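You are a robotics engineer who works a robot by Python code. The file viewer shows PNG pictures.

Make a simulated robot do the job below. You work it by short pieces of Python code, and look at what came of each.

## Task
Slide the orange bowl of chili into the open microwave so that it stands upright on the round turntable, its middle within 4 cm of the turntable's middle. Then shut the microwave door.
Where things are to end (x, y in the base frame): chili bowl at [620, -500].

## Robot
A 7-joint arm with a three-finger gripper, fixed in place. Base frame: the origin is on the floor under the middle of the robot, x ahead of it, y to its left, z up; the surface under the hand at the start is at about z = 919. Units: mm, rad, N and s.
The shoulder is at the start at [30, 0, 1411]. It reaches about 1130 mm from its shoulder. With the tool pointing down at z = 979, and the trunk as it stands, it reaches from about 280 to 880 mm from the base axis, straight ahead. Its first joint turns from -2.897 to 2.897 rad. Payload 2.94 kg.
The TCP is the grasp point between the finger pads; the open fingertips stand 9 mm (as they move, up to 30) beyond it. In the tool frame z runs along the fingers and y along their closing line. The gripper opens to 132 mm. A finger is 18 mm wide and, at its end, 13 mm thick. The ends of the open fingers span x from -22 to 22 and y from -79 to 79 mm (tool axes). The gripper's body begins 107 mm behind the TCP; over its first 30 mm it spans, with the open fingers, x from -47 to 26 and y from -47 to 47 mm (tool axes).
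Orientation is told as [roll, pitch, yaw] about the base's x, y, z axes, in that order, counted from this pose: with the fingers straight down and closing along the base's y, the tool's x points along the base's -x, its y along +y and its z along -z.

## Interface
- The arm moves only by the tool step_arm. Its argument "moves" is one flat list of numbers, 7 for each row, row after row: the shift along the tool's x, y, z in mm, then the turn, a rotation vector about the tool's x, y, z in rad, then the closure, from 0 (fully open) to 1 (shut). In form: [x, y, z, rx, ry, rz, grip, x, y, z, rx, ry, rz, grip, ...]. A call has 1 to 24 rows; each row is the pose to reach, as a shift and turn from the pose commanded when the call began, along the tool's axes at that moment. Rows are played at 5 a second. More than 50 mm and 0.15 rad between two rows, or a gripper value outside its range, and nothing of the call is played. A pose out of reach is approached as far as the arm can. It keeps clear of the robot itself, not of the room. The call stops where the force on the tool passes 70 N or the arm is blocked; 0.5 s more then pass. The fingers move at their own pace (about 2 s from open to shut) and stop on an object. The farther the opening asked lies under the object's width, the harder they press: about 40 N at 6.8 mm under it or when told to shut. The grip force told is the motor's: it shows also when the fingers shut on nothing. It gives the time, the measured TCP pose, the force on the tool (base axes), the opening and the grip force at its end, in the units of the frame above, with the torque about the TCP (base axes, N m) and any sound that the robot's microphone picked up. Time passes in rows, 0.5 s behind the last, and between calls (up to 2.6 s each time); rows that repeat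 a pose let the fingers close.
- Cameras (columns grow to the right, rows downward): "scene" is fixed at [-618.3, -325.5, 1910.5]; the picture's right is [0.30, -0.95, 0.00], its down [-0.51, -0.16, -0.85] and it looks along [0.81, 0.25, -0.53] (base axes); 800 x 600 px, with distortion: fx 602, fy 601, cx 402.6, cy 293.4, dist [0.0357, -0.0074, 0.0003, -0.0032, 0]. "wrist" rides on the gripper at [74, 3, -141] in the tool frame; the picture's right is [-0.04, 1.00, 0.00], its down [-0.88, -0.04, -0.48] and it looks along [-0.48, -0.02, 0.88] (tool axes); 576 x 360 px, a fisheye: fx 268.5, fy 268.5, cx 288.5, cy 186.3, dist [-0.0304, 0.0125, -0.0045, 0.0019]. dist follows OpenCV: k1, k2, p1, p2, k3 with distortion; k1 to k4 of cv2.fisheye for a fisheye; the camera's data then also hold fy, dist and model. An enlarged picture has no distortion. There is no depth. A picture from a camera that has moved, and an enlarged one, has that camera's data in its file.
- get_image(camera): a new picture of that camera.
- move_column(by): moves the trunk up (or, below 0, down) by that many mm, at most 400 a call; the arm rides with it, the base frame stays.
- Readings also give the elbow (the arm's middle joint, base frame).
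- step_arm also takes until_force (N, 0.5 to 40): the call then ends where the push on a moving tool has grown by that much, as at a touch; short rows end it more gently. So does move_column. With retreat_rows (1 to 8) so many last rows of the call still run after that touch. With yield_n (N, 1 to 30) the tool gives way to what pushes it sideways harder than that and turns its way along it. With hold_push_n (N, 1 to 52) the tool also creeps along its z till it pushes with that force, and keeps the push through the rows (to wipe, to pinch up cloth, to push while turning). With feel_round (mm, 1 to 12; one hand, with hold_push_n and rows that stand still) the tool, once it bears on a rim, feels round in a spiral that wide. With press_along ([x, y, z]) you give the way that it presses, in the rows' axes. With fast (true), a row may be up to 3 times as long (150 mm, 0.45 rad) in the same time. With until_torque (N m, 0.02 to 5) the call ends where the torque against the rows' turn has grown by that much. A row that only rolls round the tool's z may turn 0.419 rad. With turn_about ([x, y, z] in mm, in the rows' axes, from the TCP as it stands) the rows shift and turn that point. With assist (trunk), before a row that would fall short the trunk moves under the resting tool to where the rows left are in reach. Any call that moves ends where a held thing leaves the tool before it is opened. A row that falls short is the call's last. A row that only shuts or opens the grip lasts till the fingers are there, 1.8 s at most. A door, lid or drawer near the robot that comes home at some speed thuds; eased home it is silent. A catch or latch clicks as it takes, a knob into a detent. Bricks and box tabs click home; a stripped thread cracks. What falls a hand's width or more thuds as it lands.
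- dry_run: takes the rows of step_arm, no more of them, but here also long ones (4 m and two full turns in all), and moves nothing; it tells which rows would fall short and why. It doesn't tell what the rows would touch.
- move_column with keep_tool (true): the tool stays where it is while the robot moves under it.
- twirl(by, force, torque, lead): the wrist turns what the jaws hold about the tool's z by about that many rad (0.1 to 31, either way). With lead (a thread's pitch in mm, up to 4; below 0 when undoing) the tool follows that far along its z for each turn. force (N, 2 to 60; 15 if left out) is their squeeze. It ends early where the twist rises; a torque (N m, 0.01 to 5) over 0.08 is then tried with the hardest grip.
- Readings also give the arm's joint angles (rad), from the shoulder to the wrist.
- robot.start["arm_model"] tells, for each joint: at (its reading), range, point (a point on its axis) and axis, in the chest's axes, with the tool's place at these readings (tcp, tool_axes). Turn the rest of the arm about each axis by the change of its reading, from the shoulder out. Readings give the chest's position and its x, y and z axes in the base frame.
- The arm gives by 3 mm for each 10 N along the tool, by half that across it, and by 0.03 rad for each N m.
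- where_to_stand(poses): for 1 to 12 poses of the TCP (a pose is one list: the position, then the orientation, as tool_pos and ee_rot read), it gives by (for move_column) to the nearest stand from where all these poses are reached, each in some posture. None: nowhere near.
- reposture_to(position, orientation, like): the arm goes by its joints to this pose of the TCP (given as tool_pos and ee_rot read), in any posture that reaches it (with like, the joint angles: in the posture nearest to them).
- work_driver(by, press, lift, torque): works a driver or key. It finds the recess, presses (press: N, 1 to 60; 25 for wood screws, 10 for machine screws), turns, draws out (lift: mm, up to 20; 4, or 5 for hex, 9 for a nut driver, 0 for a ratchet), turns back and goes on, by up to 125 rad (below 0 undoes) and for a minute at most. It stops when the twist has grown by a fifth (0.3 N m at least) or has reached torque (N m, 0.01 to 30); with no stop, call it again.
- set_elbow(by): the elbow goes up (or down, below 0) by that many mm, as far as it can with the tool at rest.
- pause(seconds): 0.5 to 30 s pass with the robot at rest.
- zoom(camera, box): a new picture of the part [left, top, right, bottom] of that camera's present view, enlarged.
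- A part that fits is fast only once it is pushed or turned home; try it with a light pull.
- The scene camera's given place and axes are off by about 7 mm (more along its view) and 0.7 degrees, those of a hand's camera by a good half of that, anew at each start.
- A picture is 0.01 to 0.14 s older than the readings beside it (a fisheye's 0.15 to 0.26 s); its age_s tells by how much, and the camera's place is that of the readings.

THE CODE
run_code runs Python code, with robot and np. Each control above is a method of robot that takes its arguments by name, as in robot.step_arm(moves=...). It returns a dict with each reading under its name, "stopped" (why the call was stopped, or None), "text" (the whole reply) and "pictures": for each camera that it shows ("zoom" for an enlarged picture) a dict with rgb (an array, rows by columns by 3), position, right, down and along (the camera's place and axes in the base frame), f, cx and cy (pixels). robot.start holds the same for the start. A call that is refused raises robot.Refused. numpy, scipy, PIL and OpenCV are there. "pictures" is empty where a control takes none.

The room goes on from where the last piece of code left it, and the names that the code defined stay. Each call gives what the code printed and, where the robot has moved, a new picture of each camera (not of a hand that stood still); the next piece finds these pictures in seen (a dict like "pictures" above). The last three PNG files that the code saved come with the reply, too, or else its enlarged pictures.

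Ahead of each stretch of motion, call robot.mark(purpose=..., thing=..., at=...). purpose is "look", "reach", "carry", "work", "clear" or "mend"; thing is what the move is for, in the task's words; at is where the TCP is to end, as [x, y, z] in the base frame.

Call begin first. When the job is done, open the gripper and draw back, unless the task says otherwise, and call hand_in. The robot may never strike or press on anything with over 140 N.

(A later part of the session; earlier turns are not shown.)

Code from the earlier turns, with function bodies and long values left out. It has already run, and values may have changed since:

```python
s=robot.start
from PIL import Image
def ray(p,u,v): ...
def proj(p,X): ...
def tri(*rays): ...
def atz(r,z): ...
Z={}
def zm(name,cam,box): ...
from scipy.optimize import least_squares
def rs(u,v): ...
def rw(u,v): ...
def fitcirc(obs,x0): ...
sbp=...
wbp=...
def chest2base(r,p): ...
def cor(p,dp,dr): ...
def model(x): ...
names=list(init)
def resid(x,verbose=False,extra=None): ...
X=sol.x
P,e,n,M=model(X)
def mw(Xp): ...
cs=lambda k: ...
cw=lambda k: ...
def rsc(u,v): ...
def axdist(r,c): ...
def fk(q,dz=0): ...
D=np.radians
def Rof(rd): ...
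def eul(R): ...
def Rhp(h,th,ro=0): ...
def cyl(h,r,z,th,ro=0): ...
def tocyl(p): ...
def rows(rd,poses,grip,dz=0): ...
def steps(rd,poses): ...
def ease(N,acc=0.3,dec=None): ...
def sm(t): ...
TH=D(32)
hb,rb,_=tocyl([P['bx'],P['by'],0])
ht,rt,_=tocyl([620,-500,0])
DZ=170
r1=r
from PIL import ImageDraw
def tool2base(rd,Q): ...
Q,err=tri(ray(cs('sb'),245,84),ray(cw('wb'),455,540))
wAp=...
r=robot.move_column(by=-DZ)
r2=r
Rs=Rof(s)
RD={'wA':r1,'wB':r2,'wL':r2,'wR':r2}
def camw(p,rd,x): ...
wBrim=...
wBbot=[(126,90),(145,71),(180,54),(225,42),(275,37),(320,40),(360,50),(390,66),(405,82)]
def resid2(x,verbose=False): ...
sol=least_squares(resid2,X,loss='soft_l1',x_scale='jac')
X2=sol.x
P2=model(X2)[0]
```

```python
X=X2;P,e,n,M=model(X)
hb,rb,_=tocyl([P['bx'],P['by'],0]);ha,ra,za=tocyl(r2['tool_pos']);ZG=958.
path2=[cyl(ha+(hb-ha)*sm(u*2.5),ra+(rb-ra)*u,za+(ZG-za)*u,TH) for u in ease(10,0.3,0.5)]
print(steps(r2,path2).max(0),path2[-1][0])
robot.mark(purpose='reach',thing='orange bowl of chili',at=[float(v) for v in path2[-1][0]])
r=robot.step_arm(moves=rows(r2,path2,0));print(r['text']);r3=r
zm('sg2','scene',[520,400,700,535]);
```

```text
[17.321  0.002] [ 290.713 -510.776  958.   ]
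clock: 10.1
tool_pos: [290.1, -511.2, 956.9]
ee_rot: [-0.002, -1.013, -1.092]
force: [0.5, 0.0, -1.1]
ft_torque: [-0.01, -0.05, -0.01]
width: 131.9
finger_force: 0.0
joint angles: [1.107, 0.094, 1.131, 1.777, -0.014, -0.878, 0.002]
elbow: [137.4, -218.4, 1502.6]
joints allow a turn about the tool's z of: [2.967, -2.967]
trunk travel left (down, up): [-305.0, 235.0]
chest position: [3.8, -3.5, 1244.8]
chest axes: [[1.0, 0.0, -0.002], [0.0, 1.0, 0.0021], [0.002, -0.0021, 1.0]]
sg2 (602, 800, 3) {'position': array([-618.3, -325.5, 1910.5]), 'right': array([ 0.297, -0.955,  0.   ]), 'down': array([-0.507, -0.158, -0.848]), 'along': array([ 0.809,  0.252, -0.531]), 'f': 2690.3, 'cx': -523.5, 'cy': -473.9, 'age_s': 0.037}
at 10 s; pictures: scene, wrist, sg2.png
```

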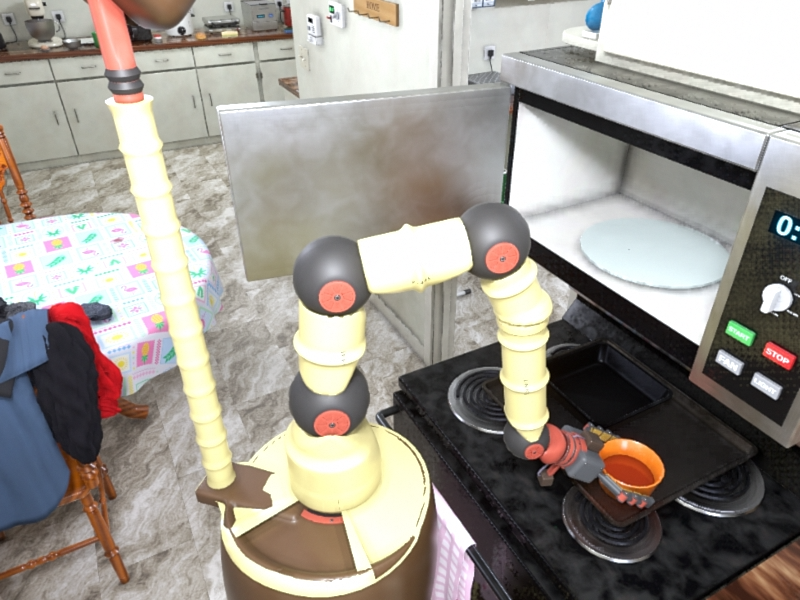

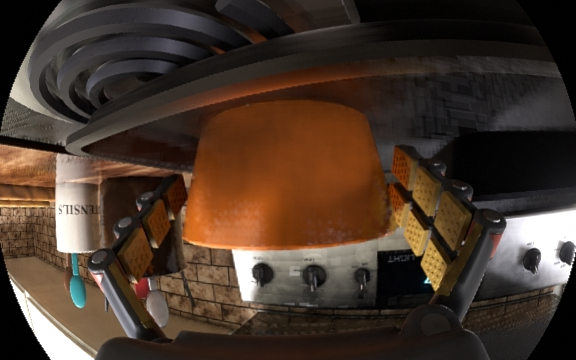

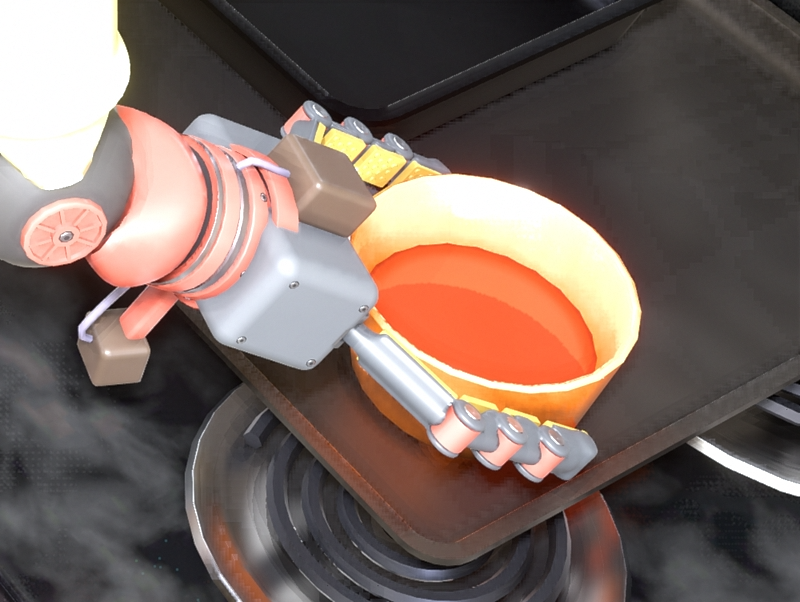

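```python
W3=seen['wrist']
robot.mark(purpose='reach',thing='orange bowl of chili',at=r3['tool_pos'])
G=0.17
r=robot.step_arm(moves=[0,0,0,0,0,0,0.08, 0,0,0,0,0,0,G]);print(r['text']);r4=r
zm('sg3','scene',[520,400,700,535]);zm('wg3','wrist',[140,80,440,270]);
```

```text
clock: 11.9
tool_pos: [291.1, -511.9, 957.2]
ee_rot: [-0.004, -1.009, -1.092]
force: [2.1, 2.4, 5.9]
mean force: [0.53, 0.75, 1.55]
ft_torque: [0.01, -0.04, 0.02]
width: 117.9
finger_force: 38.6
joint angles: [1.105, 0.094, 1.129, 1.778, -0.012, -0.871, 0.002]
elbow: [138.1, -218.9, 1504.3]
joints allow a turn about the tool's z of: [2.967, -2.967]
trunk travel left (down, up): [-305.0, 235.0]
chest position: [2.9, -1.3, 1244.4]
chest axes: [[1.0, 0.0, -0.002], [0.0, 1.0, 0.0015], [0.002, -0.0015, 1.0]]
sg3 (602, 800, 3) {'position': array([-618.3, -325.5, 1910.5]), 'right': array([ 0.297, -0.955,  0.   ]), 'down': array([-0.507, -0.158, -0.848]), 'along': array([ 0.809,  0.252, -0.531]), 'f': 2690.3, 'cx': -523.5, 'cy': -473.9, 'age_s': 0.029}
wg3 (576, 576, 3) {'position': array([ 221.9, -369.3,  970.4]), 'right': array([0.898, 0.438, 0.035]), 'down': array([-0.002, -0.075,  0.997]), 'along': array([ 0.439, -0.896, -0.067]), 'f': 425.0, 'cx': 284.0, 'cy': 311.8, 'age_s': 0.196}
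at 12 s; pictures: scene, wrist, sg3.png, wg3.png
```

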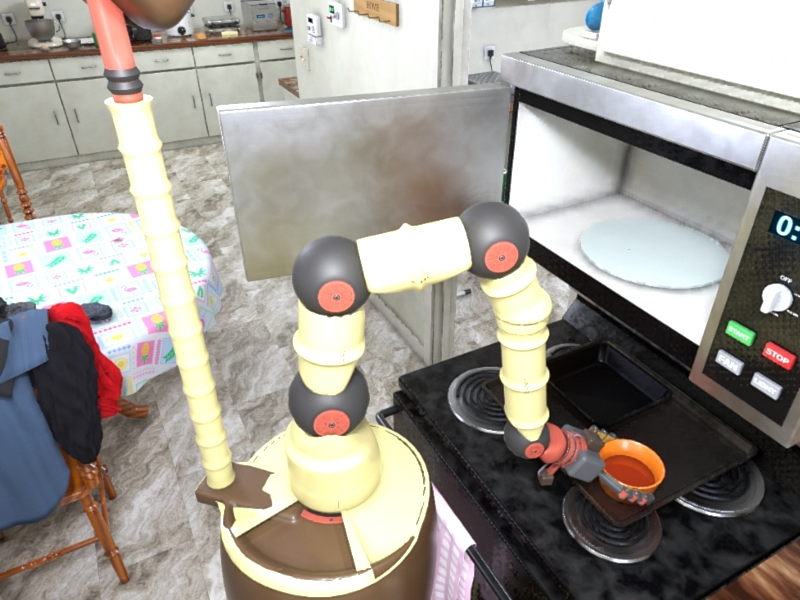

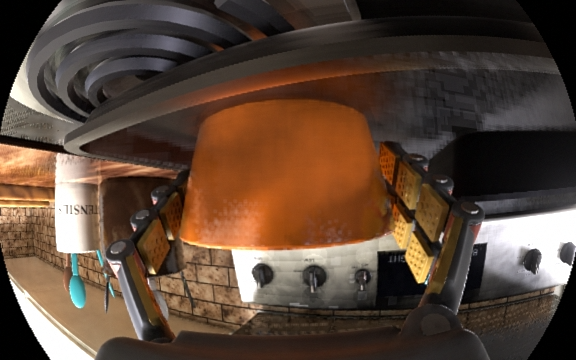

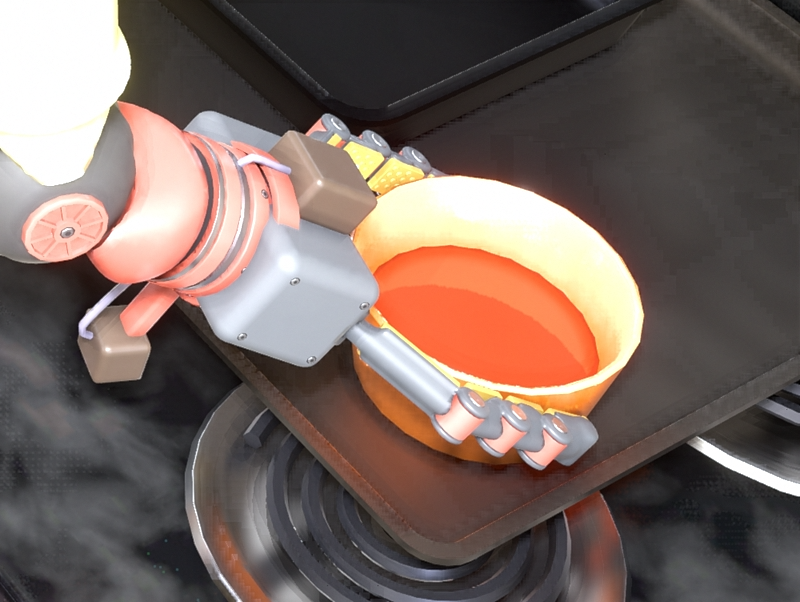

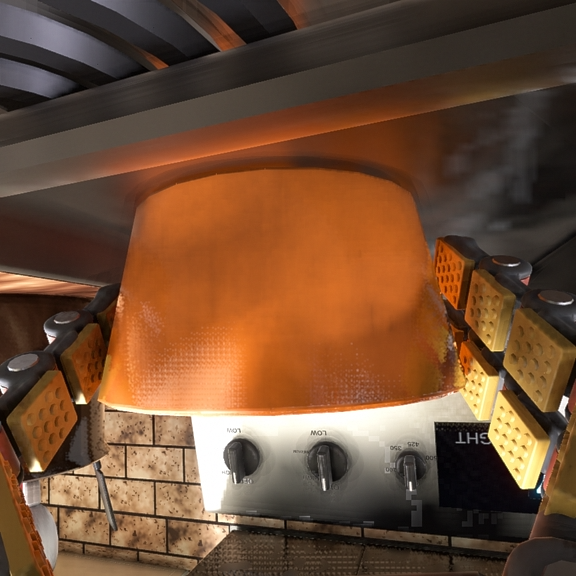

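```python
W4=seen['wrist']
ha,ra,za=tocyl(r4['tool_pos'])
path3=[cyl(ha,ra-8*u*u,za+45*u,TH) for u in ease(7,0.5,0.5)]
robot.mark(purpose='carry',thing='orange bowl of chili',at=[float(v) for v in path3[-1][0]])
r=robot.step_arm(moves=rows(r4,path3,G));print(r['text']);r5=r
zm('sg4','scene',[520,380,700,515]);zm('wg4','wrist',[140,80,440,270]);
```

```text
clock: 13.8
tool_pos: [287.4, -502.7, 1001.1]
ee_rot: [0.006, -1.012, -1.106]
force: [-0.6, -0.7, -3.8]
ft_torque: [0.02, -0.02, 0.0]
width: 117.9
finger_force: 38.2
joint angles: [1.098, -0.019, 1.082, 1.878, 0.002, -0.813, 0.003]
elbow: [125.7, -187.8, 1542.8]
joints allow a turn about the tool's z of: [2.967, -2.967]
trunk travel left (down, up): [-305.0, 235.0]
chest position: [3.5, -2.1, 1244.1]
chest axes: [[1.0, 0.0, -0.0021], [0.0, 1.0, 0.0023], [0.0021, -0.0023, 1.0]]
sg4 (602, 800, 3) {'position': array([-618.3, -325.5, 1910.5]), 'right': array([ 0.297, -0.955,  0.   ]), 'down': array([-0.507, -0.158, -0.848]), 'along': array([ 0.809,  0.252, -0.531]), 'f': 2689.1, 'cx': -523.3, 'cy': -385.2, 'age_s': 0.015}
wg4 (576, 576, 3) {'position': array([ 219.4, -361.9, 1012.7]), 'right': array([0.902, 0.431, 0.04 ]), 'down': array([-0.009, -0.073,  0.997]), 'along': array([ 0.432, -0.899, -0.062]), 'f': 425.0, 'cx': 284.0, 'cy': 311.8, 'age_s': 0.182}
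at 14 s; pictures: scene, wrist, sg4.png, wg4.png
```

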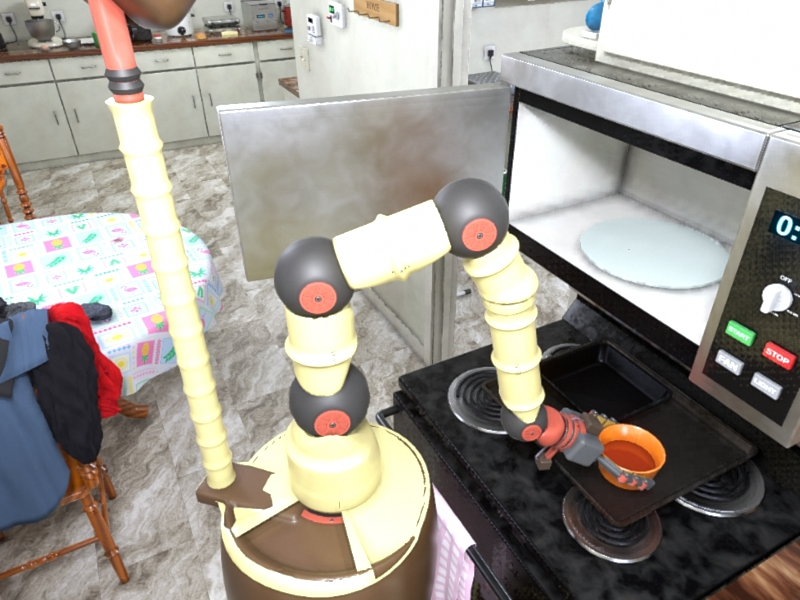

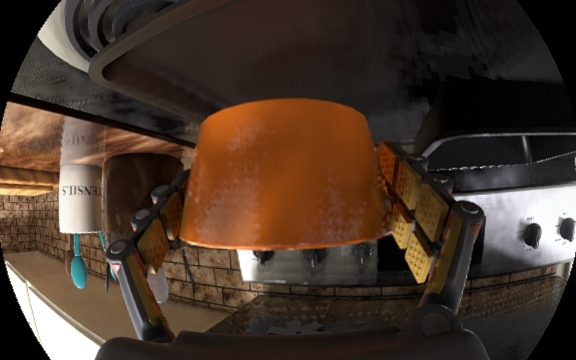

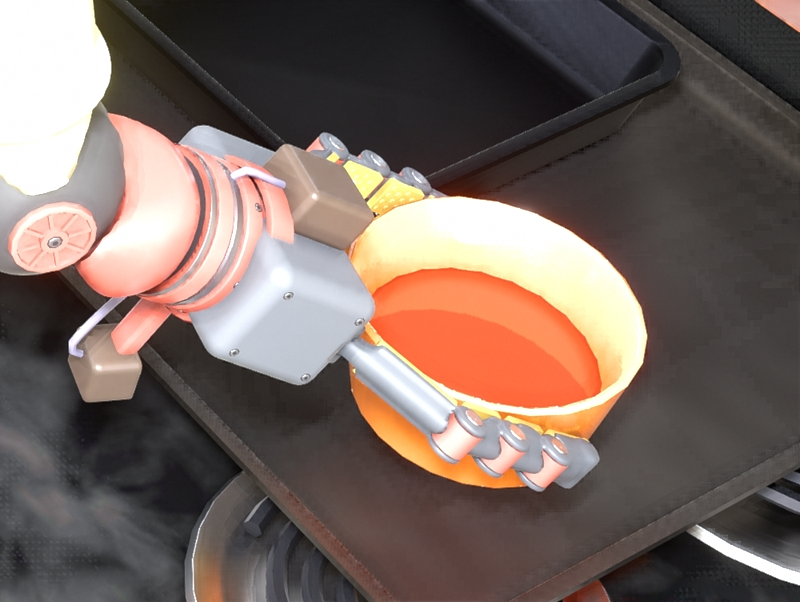

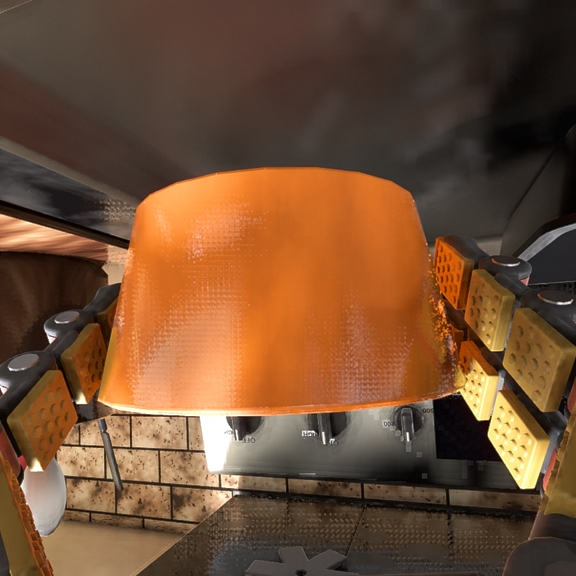

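```python
from scipy.interpolate import CubicSpline
def spl(wp,us,scale):
    wp=np.array(wp,float);t=np.r_[0,np.cumsum(np.linalg.norm(np.diff(wp*scale,axis=0),axis=1))];c=CubicSpline(t,wp,bc_type='natural')
    tt=np.linspace(0,t[-1],1000);L=np.r_[0,np.cumsum(np.linalg.norm(np.diff(c(tt)*scale,axis=0),axis=1))]
    return c(np.interp(np.array(us)*L[-1],L,tt))
ha,ra,za=tocyl(r5['tool_pos'])
wp=[(ha,ra,za),(D(-60),544,1070),(D(-54),510,1160),(D(-47),485,1250),(D(-42.5),488,1322),(ht,530,1352)]
path4=[cyl(*w,TH) for w in spl(wp,ease(21,0.3,0.35),np.array([510,1,1]))]
print(steps(r5,path4).max(0))
for p,R in path4[6:]:
    m=mw(p);print(m.round(),'front',round(m[0]-62),'right',round(m[1]-90),'top',round(m[2]+26),'bottom',round(m[2]-35))
dr=robot.dry_run(moves=rows(r5,path4,G));print(dr['text']);assert 'every row is in reach' in dr['text']
robot.mark(purpose='carry',thing='orange bowl of chili',at=[float(v) for v in path4[-1][0]])
r=robot.step_arm(moves=rows(r5,path4,G));print(r['text']);r6=r
zm('sg5','scene',[440,140,760,380]);zm('wg5','wrist',[90,20,490,340]);
```

```text
[27.587  0.031]
[ 255. -177. 1114.] front 193 right -267 top 1140 bottom 1079
[ 261. -161. 1136.] front 199 right -251 top 1162 bottom 1101
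[ 266. -145. 1158.] front 204 right -235 top 1184 bottom 1123
[ 271. -129. 1179.] front 209 right -219 top 1205 bottom 1144
[ 276. -113. 1201.] front 214 right -203 top 1227 bottom 1166
[ 281.  -98. 1222.] front 219 right -188 top 1248 bottom 1187
[ 285.  -84. 1245.] front 223 right -174 top 1271 bottom 1210
[ 289.  -71. 1268.] front 227 right -161 top 1294 bottom 1233
[ 291.  -59. 1292.] front 229 right -149 top 1318 bottom 1257
[ 287.  -47. 1314.] front 225 right -137 top 1340 bottom 1279
[ 276.  -38. 1330.] front 214 right -128 top 1356 bottom 1295
[ 263.  -30. 1340.] front 201 right -120 top 1366 bottom 1305
[ 252.  -25. 1347.] front 190 right -115 top 1373 bottom 1312
[ 245.  -21. 1351.] front 183 right -111 top 1377 bottom 1316
[ 242.  -20. 1352.] front 180 right -110 top 1378 bottom 1317
every row is in reach
clock: 16.4
tool_pos: [333.1, -404.9, 1175.0]
ee_rot: [-0.008, -1.01, -0.919]
force: [0.3, 0.2, -4.3]
ft_torque: [0.02, -0.01, 0.01]
width: 117.9
finger_force: 39.3
joint angles: [0.934, -0.45, 0.791, 2.227, -0.014, -0.436, 0.005]
elbow: [39.8, -14.7, 1641.9]
joints allow a turn about the tool's z of: [2.967, -2.967]
trunk travel left (down, up): [-309.0, 231.0]
chest position: [2.4, -3.0, 1245.0]
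chest axes: [[1.0, 0.0, -0.0022], [0.0, 1.0, 0.0017], [0.0022, -0.0017, 1.0]]
stops so far: 1
stopped in row 12: the arm was blocked (arm near the robot's body); the commanded pose is now the measured one
sg5 (602, 800, 3) {'position': array([-618.3, -325.5, 1910.5]), 'right': array([ 0.297, -0.955,  0.   ]), 'down': array([-0.507, -0.158, -0.848]), 'along': array([ 0.809,  0.252, -0.531]), 'f': 1508.6, 'cx': -92.2, 'cy': 384.1, 'age_s': 0.034}
wg5 (576, 576, 3) {'position': array([ 240.6, -276.7, 1187.9]), 'right': array([0.811, 0.584, 0.034]), 'down': array([ 0.012, -0.074,  0.997]), 'along': array([ 0.585, -0.808, -0.068]), 'f': 246.5, 'cx': 284.1, 'cy': 300.8, 'age_s': 0.201}
at 16 s; pictures: scene, wrist, sg5.png, wg5.png
```

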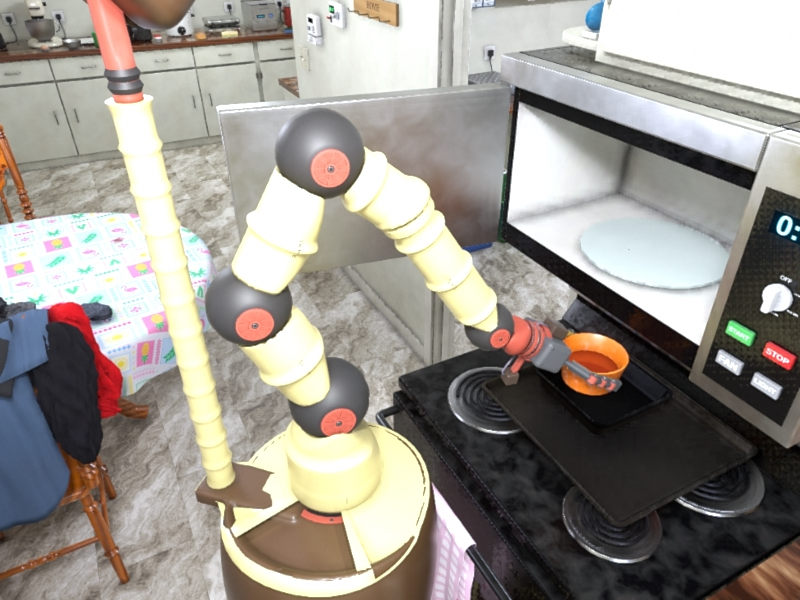

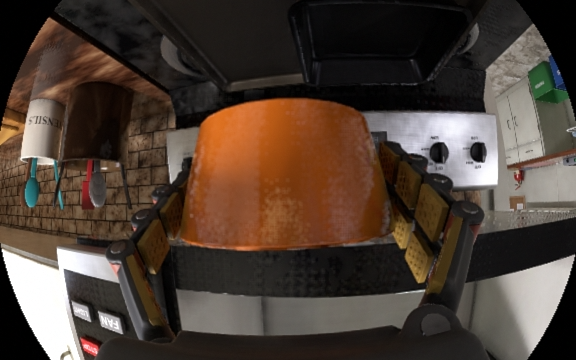

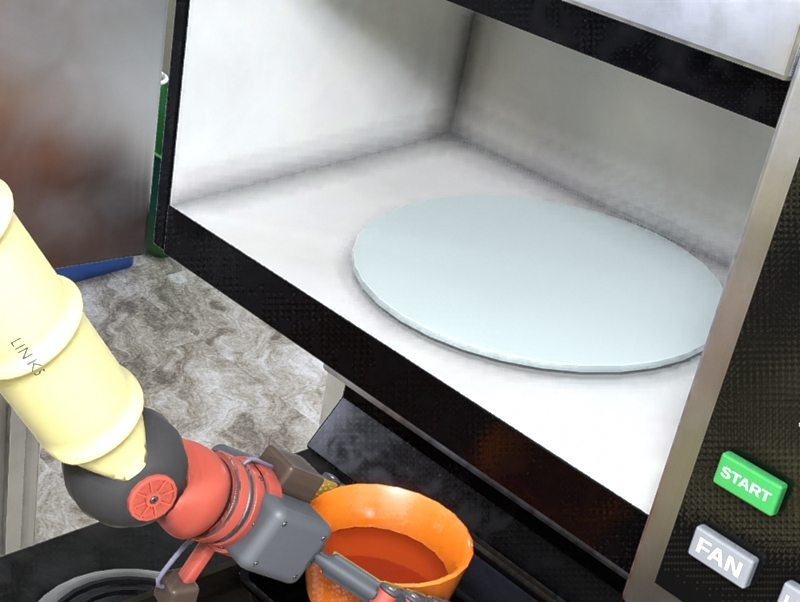

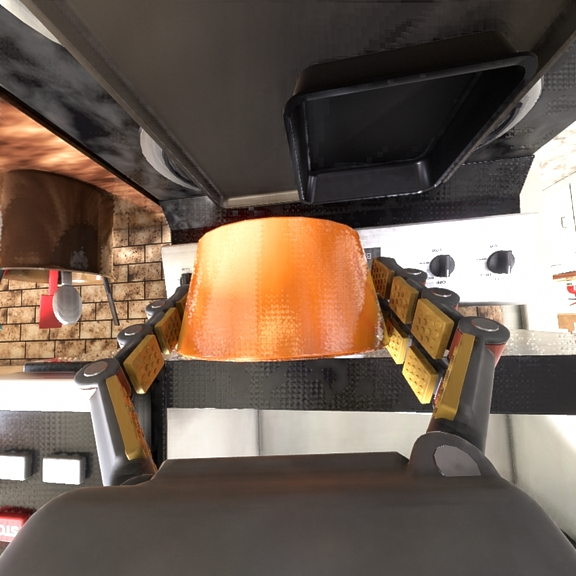

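```python
print('bowl in microwave axes',mw(r6['tool_pos']))
def overlay(p,name,segs,sc=2):
    im=Image.fromarray(p['rgb']);im=im.resize((im.width*sc,im.height*sc),Image.LANCZOS);d=ImageDraw.Draw(im)
    for A,B in segs:
        Q=np.linspace(A,B,40);ok=(Q-p['position'])@p['along']>10
        uv=(proj(p,Q[ok])+.5)*sc-.5
        for u,v in uv: d.ellipse([u-1.5,v-1.5,u+1.5,v+1.5],fill='lime')
    im.save(name)
def mwsegs():
    a,l,r_,zf,zc,b,zb,zt,zs,ap,lo,pl,pr=[P[k] for k in 'a l r zf zc b zb zt zs ap lo pl pr'.split()]
    return [(M(a,l,zf),M(a,r_,zf)),(M(a,l,zb),M(a,r_,zb)),(M(a,l,zf),M(a,l,zc)),(M(a,r_,zf),M(a,r_,zc)),(M(a,l,zc),M(a,r_,zc)),(M(ap,pl,zb),M(ap,pl,zt)),(M(ap,pl,zb),M(ap,pr,zb)),(M(b,r_,zf),M(b,r_,zc)),(M(b,l,zf),M(b,l,zc))]
overlay(camw(Z['wg5'],r6,X),'ov.png',mwsegs())
for q in [(300,409),(560,414),(170,407)]:
    print('floor edge',mw(atz(ray(camw(Z['wg5'],r6,X),*q),P['zf'])))
print(fk(r6['joint angles'],dz=-165)[2])
```

```text
bowl in microwave axes [ 270.1   -135.653 1175.   ]
floor edge [ 174.793 -138.888 1275.745]
floor edge [ 175.97    83.165 1275.745]
floor edge [ 175.508 -279.272 1275.745]
[[  29.97    -0.347 1068.021]
 [  29.931   -0.276 1246.023]
 [ -27.889   77.972 1447.35 ]
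 [  39.846  -13.605 1644.115]
 [ 103.275  -99.438 1555.686]
 [ 193.874 -221.908 1319.944]
 [ 229.44  -269.285 1282.653]]
at 16 s; pictures: ov.png
```

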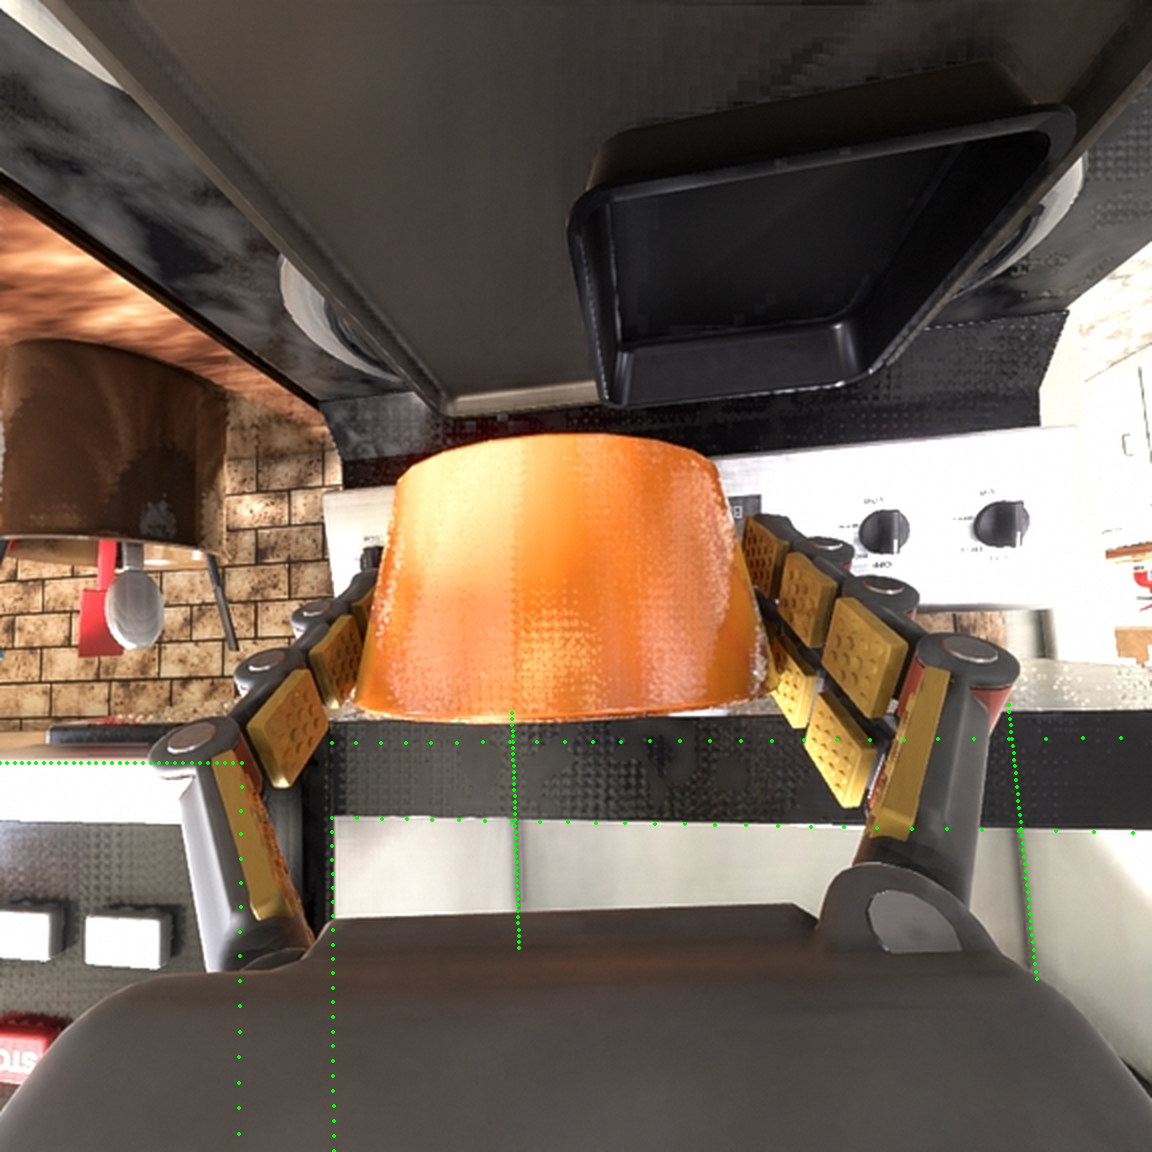

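```python
robot.mark(purpose='carry',thing='orange bowl of chili',at=[r6['tool_pos'][0],r6['tool_pos'][1],1348.])
r=robot.move_column(by=1348-r6['tool_pos'][2]);print(r['text']);r7=r
zm('sg6','scene',[440,60,760,340]);zm('wg6','wrist',[90,20,490,340]);
```

```text
clock: 19.1
tool_pos: [332.6, -403.7, 1346.0]
ee_rot: [-0.01, -1.01, -0.919]
force: [-0.7, 0.0, -4.9]
ft_torque: [0.01, -0.01, -0.04]
width: 117.9
finger_force: 38.7
joint angles: [0.934, -0.443, 0.778, 2.236, -0.012, -0.438, 0.003]
elbow: [38.4, -15.0, 1818.2]
trunk travel left (down, up): [-482.0, 58.0]
chest position: [3.4, -1.5, 1415.0]
chest axes: [[1.0, 0.0, -0.002], [0.0, 1.0, 0.0009], [0.002, -0.0009, 1.0]]
stops so far: 1
sg6 (602, 800, 3) {'position': array([-618.3, -325.5, 1910.5]), 'right': array([ 0.297, -0.955,  0.   ]), 'down': array([-0.507, -0.158, -0.848]), 'along': array([ 0.809,  0.252, -0.531]), 'f': 1296.2, 'cx': -22.9, 'cy': 501.0, 'age_s': 0.044}
wg6 (576, 576, 3) {'position': array([ 240.3, -276.2, 1358.4]), 'right': array([0.812, 0.582, 0.034]), 'down': array([ 0.012, -0.074,  0.997]), 'along': array([ 0.583, -0.81 , -0.068]), 'f': 246.5, 'cx': 284.1, 'cy': 300.8, 'age_s': 0.178}
at 19 s; pictures: scene, wrist, sg6.png, wg6.png
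```

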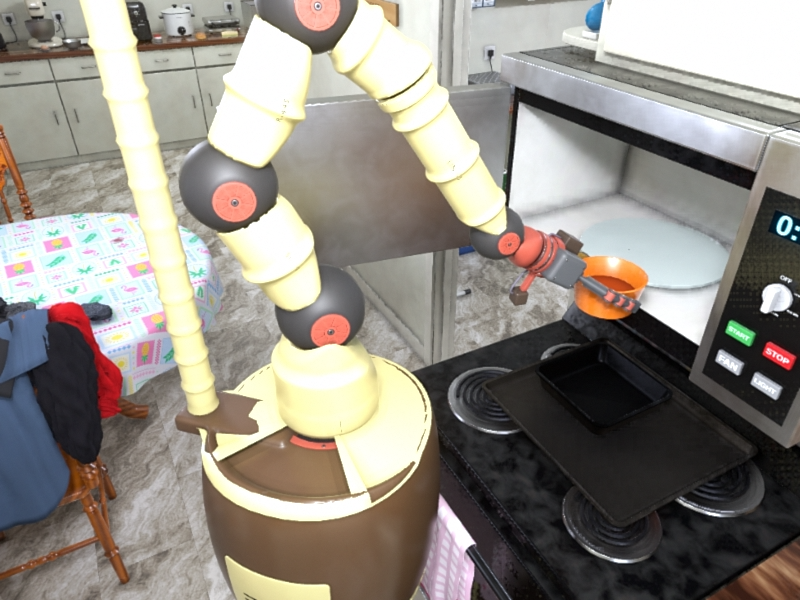

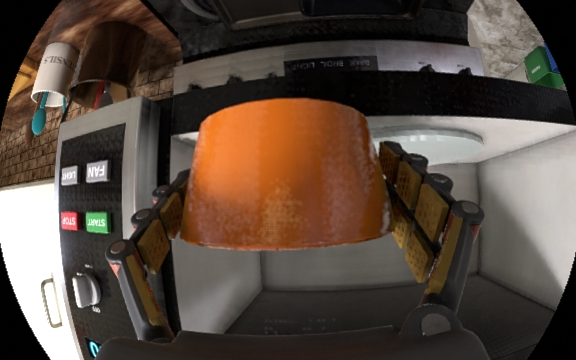

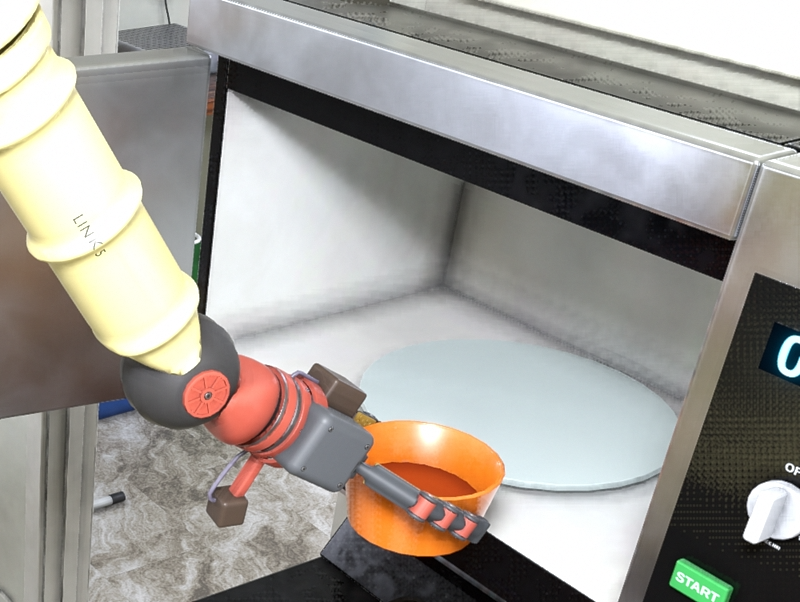

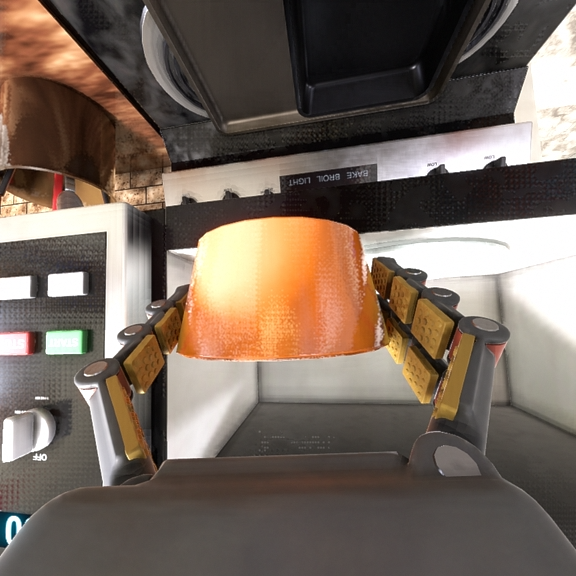

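```python
zm('wt','wrist',[360,100,520,200])
aa=np.linspace(0,2*np.pi,13)
def circ(c,z,rad): return [(np.array([c[0]+rad*np.cos(a),c[1]+rad*np.sin(a),z]),)*2 for a in np.linspace(0,2*np.pi,90)]
overlay(camw(Z['wt'],r7,X),'ov.png',mwsegs()+circ([P['tx'],P['ty']],P['tz'],P['tr']))
ha,ra,za=tocyl(r7['tool_pos']);ht,rt,_=tocyl([619,-501,0])
path5=[cyl(ha+(ht-ha)*(1-(1-u)**1.5),ra+(rt-ra)*u,za+(1330-za)*sm((u-0.55)/0.45),TH) for u in ease(18,0.35,0.45)]
print(steps(r7,path5).max(0))
for p,R in path5[::2]: print(mw(p).round())
print(robot.dry_run(moves=rows(r7,path5,G))['text'])
```

```text
wt (576, 576, 3) {'position': array([ 240.3, -276.2, 1358.4]), 'right': array([0.812, 0.582, 0.034]), 'down': array([ 0.012, -0.074,  0.997]), 'along': array([ 0.583, -0.81 , -0.068]), 'f': 573.9, 'cx': -157.1, 'cy': 403.9, 'age_s': 0.178}
[24.549  0.022]
[ 268. -134. 1346.]
[ 247. -124. 1346.]
[ 210. -106. 1346.]
[ 167.  -82. 1346.]
[ 125.  -59. 1346.]
[  84.  -36. 1343.]
[  46.  -17. 1335.]
[  18.   -6. 1331.]
[   2.   -2. 1330.]
every row is in reach
at 19 s; pictures: scene, wrist, wt.png, ov.png
```

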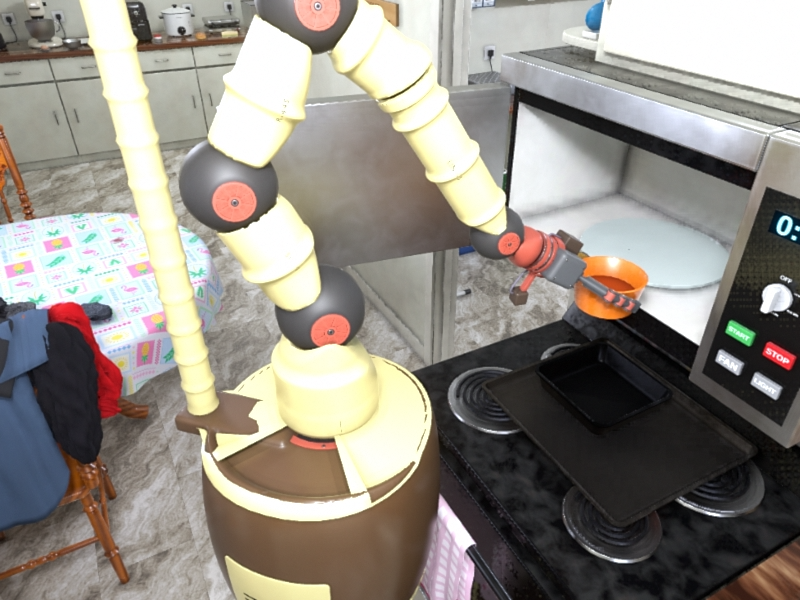

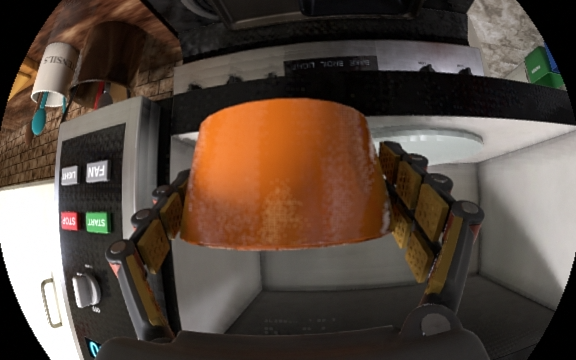

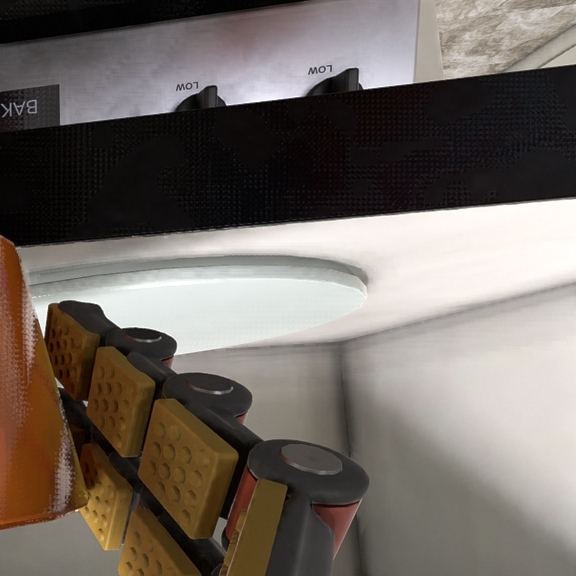

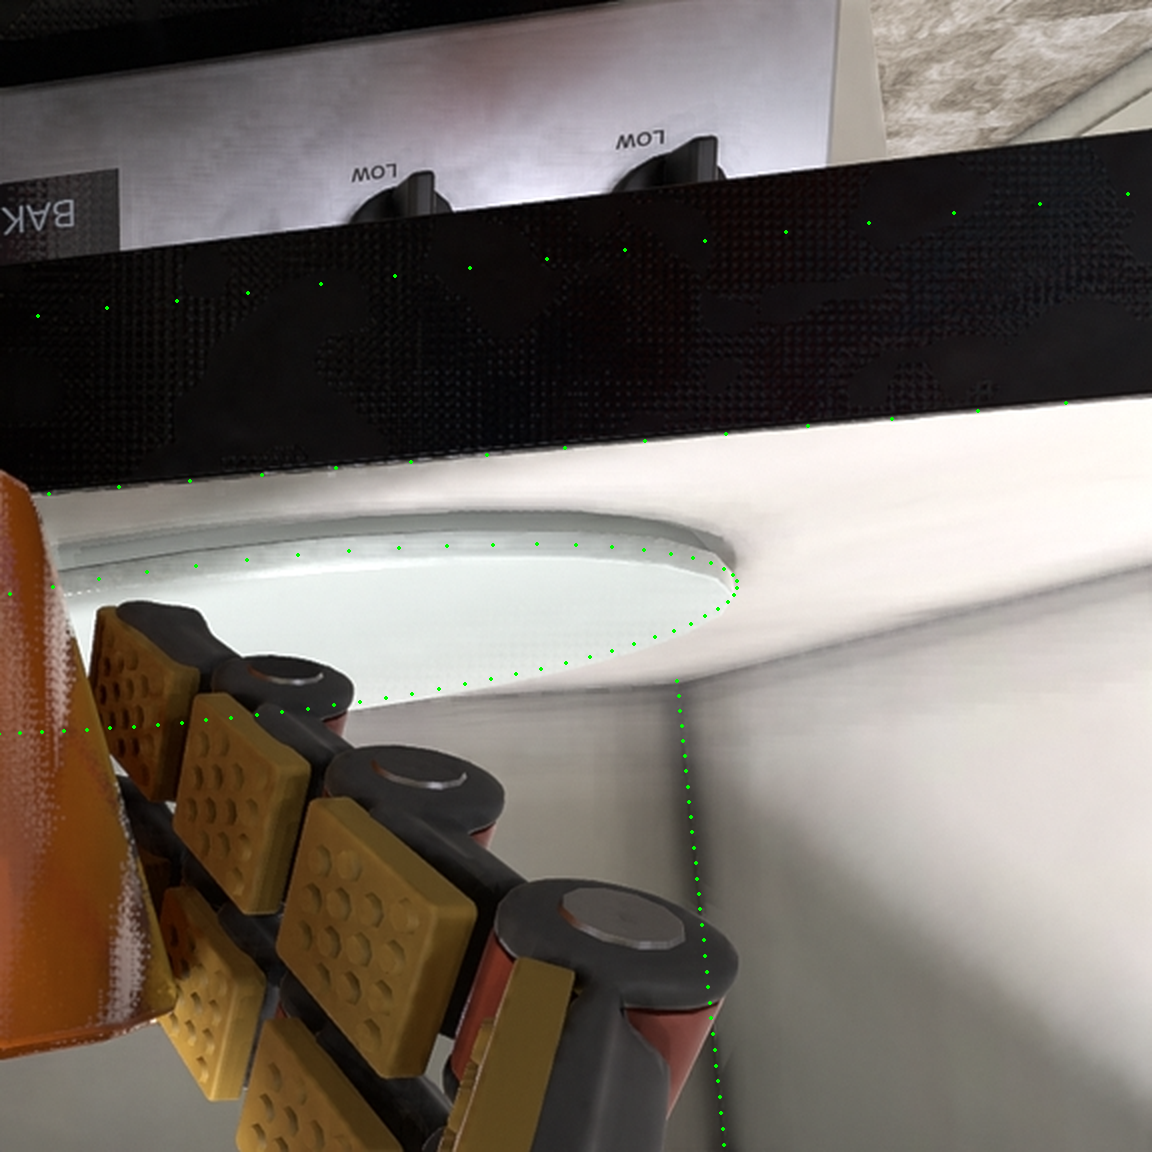

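```python
path5=[cyl(ha+(ht-ha)*(1-(1-u)**1.5),ra+(rt-ra)*u,za+(1332-za)*sm((u-0.55)/0.45),TH) for u in ease(18,0.35,0.45)]
robot.mark(purpose='carry',thing='orange bowl of chili',at=[619.,-501.,1322.])
r=robot.step_arm(moves=rows(r7,path5,G));print(r['text']);r8=r
zm('sg7','scene',[540,120,760,310]);zm('wg7','wrist',[90,20,490,340]);
```

```text
clock: 23.4
tool_pos: [617.3, -500.9, 1334.0]
ee_rot: [0.009, -1.013, -0.71]
force: [-0.7, 0.3, -4.9]
ft_torque: [0.01, -0.02, 0.01]
width: 117.9
finger_force: 38.5
joint angles: [0.71, 0.148, 0.698, 1.552, -0.038, -0.272, 0.037]
elbow: [202.9, -149.7, 1752.0]
joints allow a turn about the tool's z of: [2.967, -2.967]
trunk travel left (down, up): [-482.0, 58.0]
chest position: [5.6, -2.2, 1415.9]
chest axes: [[1.0, 0.0, -0.0043], [0.0, 1.0, 0.0023], [0.0043, -0.0023, 1.0]]
stops so far: 1
sg7 (602, 800, 3) {'position': array([-618.3, -325.5, 1910.5]), 'right': array([ 0.297, -0.955,  0.   ]), 'down': array([-0.507, -0.158, -0.848]), 'along': array([ 0.809,  0.252, -0.531]), 'f': 1908.1, 'cx': -380.7, 'cy': 548.9, 'age_s': 0.044}
wg7 (576, 576, 3) {'position': array([ 498.7, -397.1, 1344.9]), 'right': array([0.663, 0.748, 0.042]), 'down': array([ 0.02 , -0.073,  0.997]), 'along': array([ 0.749, -0.66 , -0.064]), 'f': 246.5, 'cx': 284.1, 'cy': 300.8, 'age_s': 0.178}
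at 23 s; pictures: scene, wrist, sg7.png, wg7.png
```

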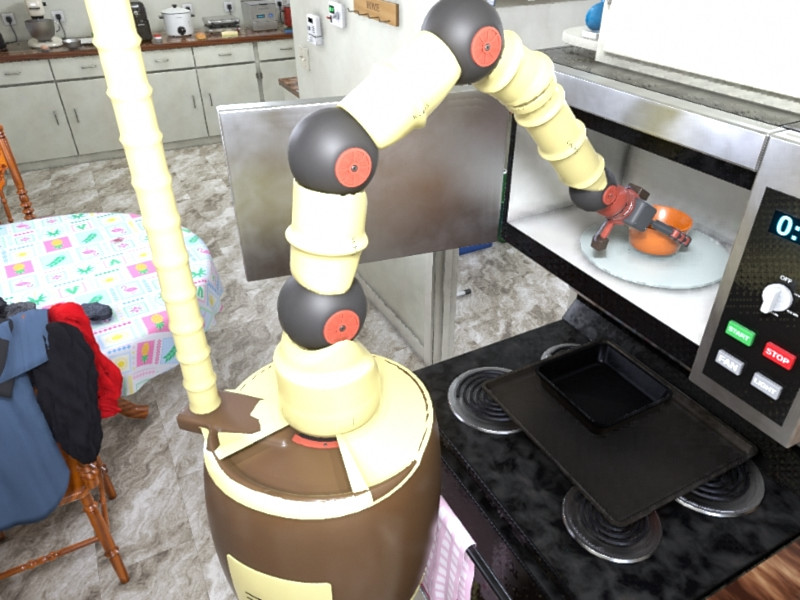

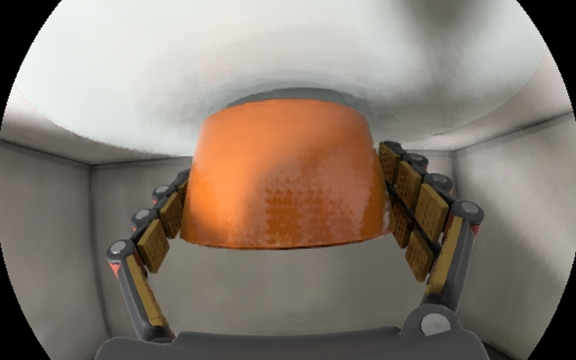

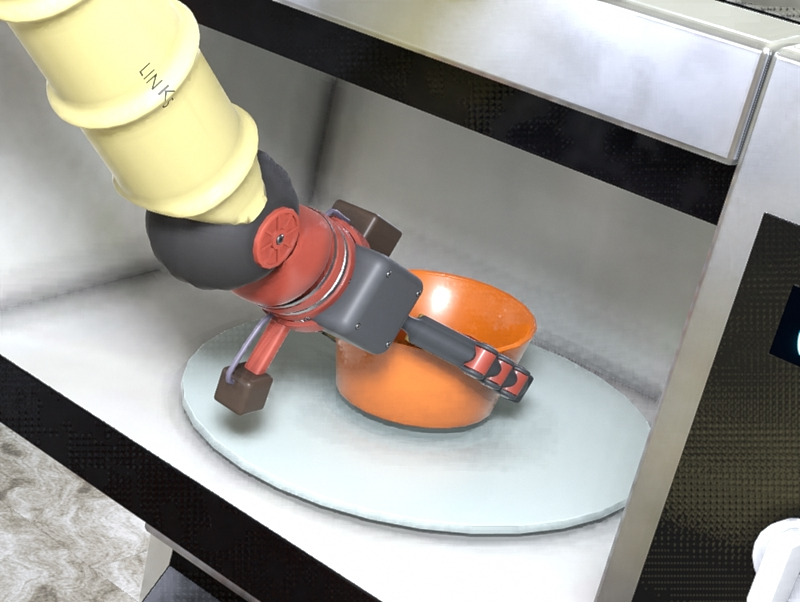

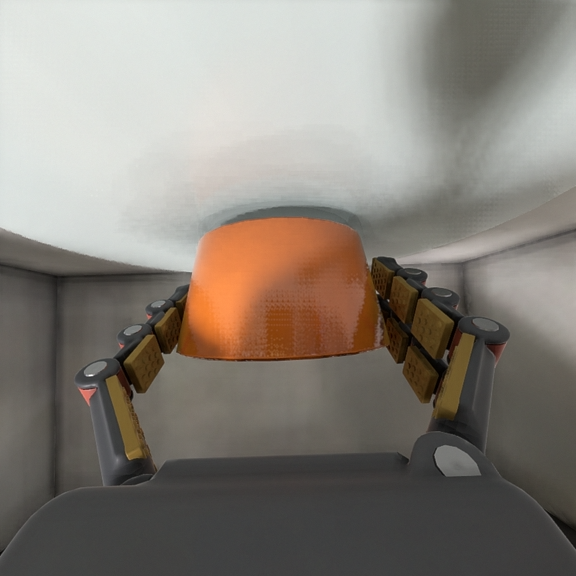

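```python
p0=np.array(r8['tool_pos']);R8=Rof(r8)
dzs=[2,4.5,7,8.5,10,11.2,12.4,13.6,14.8,16,17.2,18.4]
path6=[(p0+[min(d_/7,1)*1.5,0,-d_],R8) for d_ in dzs]
robot.mark(purpose='carry',thing='orange bowl of chili',at=[619.,-501.,1322.])
r=robot.step_arm(moves=rows(r8,path6,G),until_force=3.5);print(r['text']);r9=r
zm('wg8','wrist',[150,50,430,270]);
```

```text
clock: 25.7
tool_pos: [619.8, -500.7, 1323.1]
ee_rot: [0.001, -1.01, -0.704]
force: [0.2, -0.2, -2.1]
ft_torque: [-0.03, 0.11, 0.04]
width: 117.9
finger_force: 38.9
joint angles: [0.707, 0.164, 0.705, 1.545, -0.016, -0.286, 0.016]
elbow: [210.1, -150.8, 1751.0]
joints allow a turn about the tool's z of: [2.967, -2.967]
trunk travel left (down, up): [-480.0, 60.0]
chest position: [5.5, -2.1, 1415.9]
chest axes: [[1.0, 0.0, -0.0041], [0.0, 1.0, 0.0022], [0.0041, -0.0022, 1.0]]
stops so far: 1
stopped in row 9: the force on the tool changed by as much as was asked; the commanded pose now lies on the row's line, as far along as the tool got
wg8 (576, 576, 3) {'position': array([ 500.8, -395.4, 1335.6]), 'right': array([0.663, 0.748, 0.038]), 'down': array([ 0.024, -0.072,  0.997]), 'along': array([ 0.748, -0.66 , -0.066]), 'f': 442.3, 'cx': 284.0, 'cy': 348.2, 'age_s': 0.199}
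at 26 s; pictures: scene, wrist, wg8.png
```

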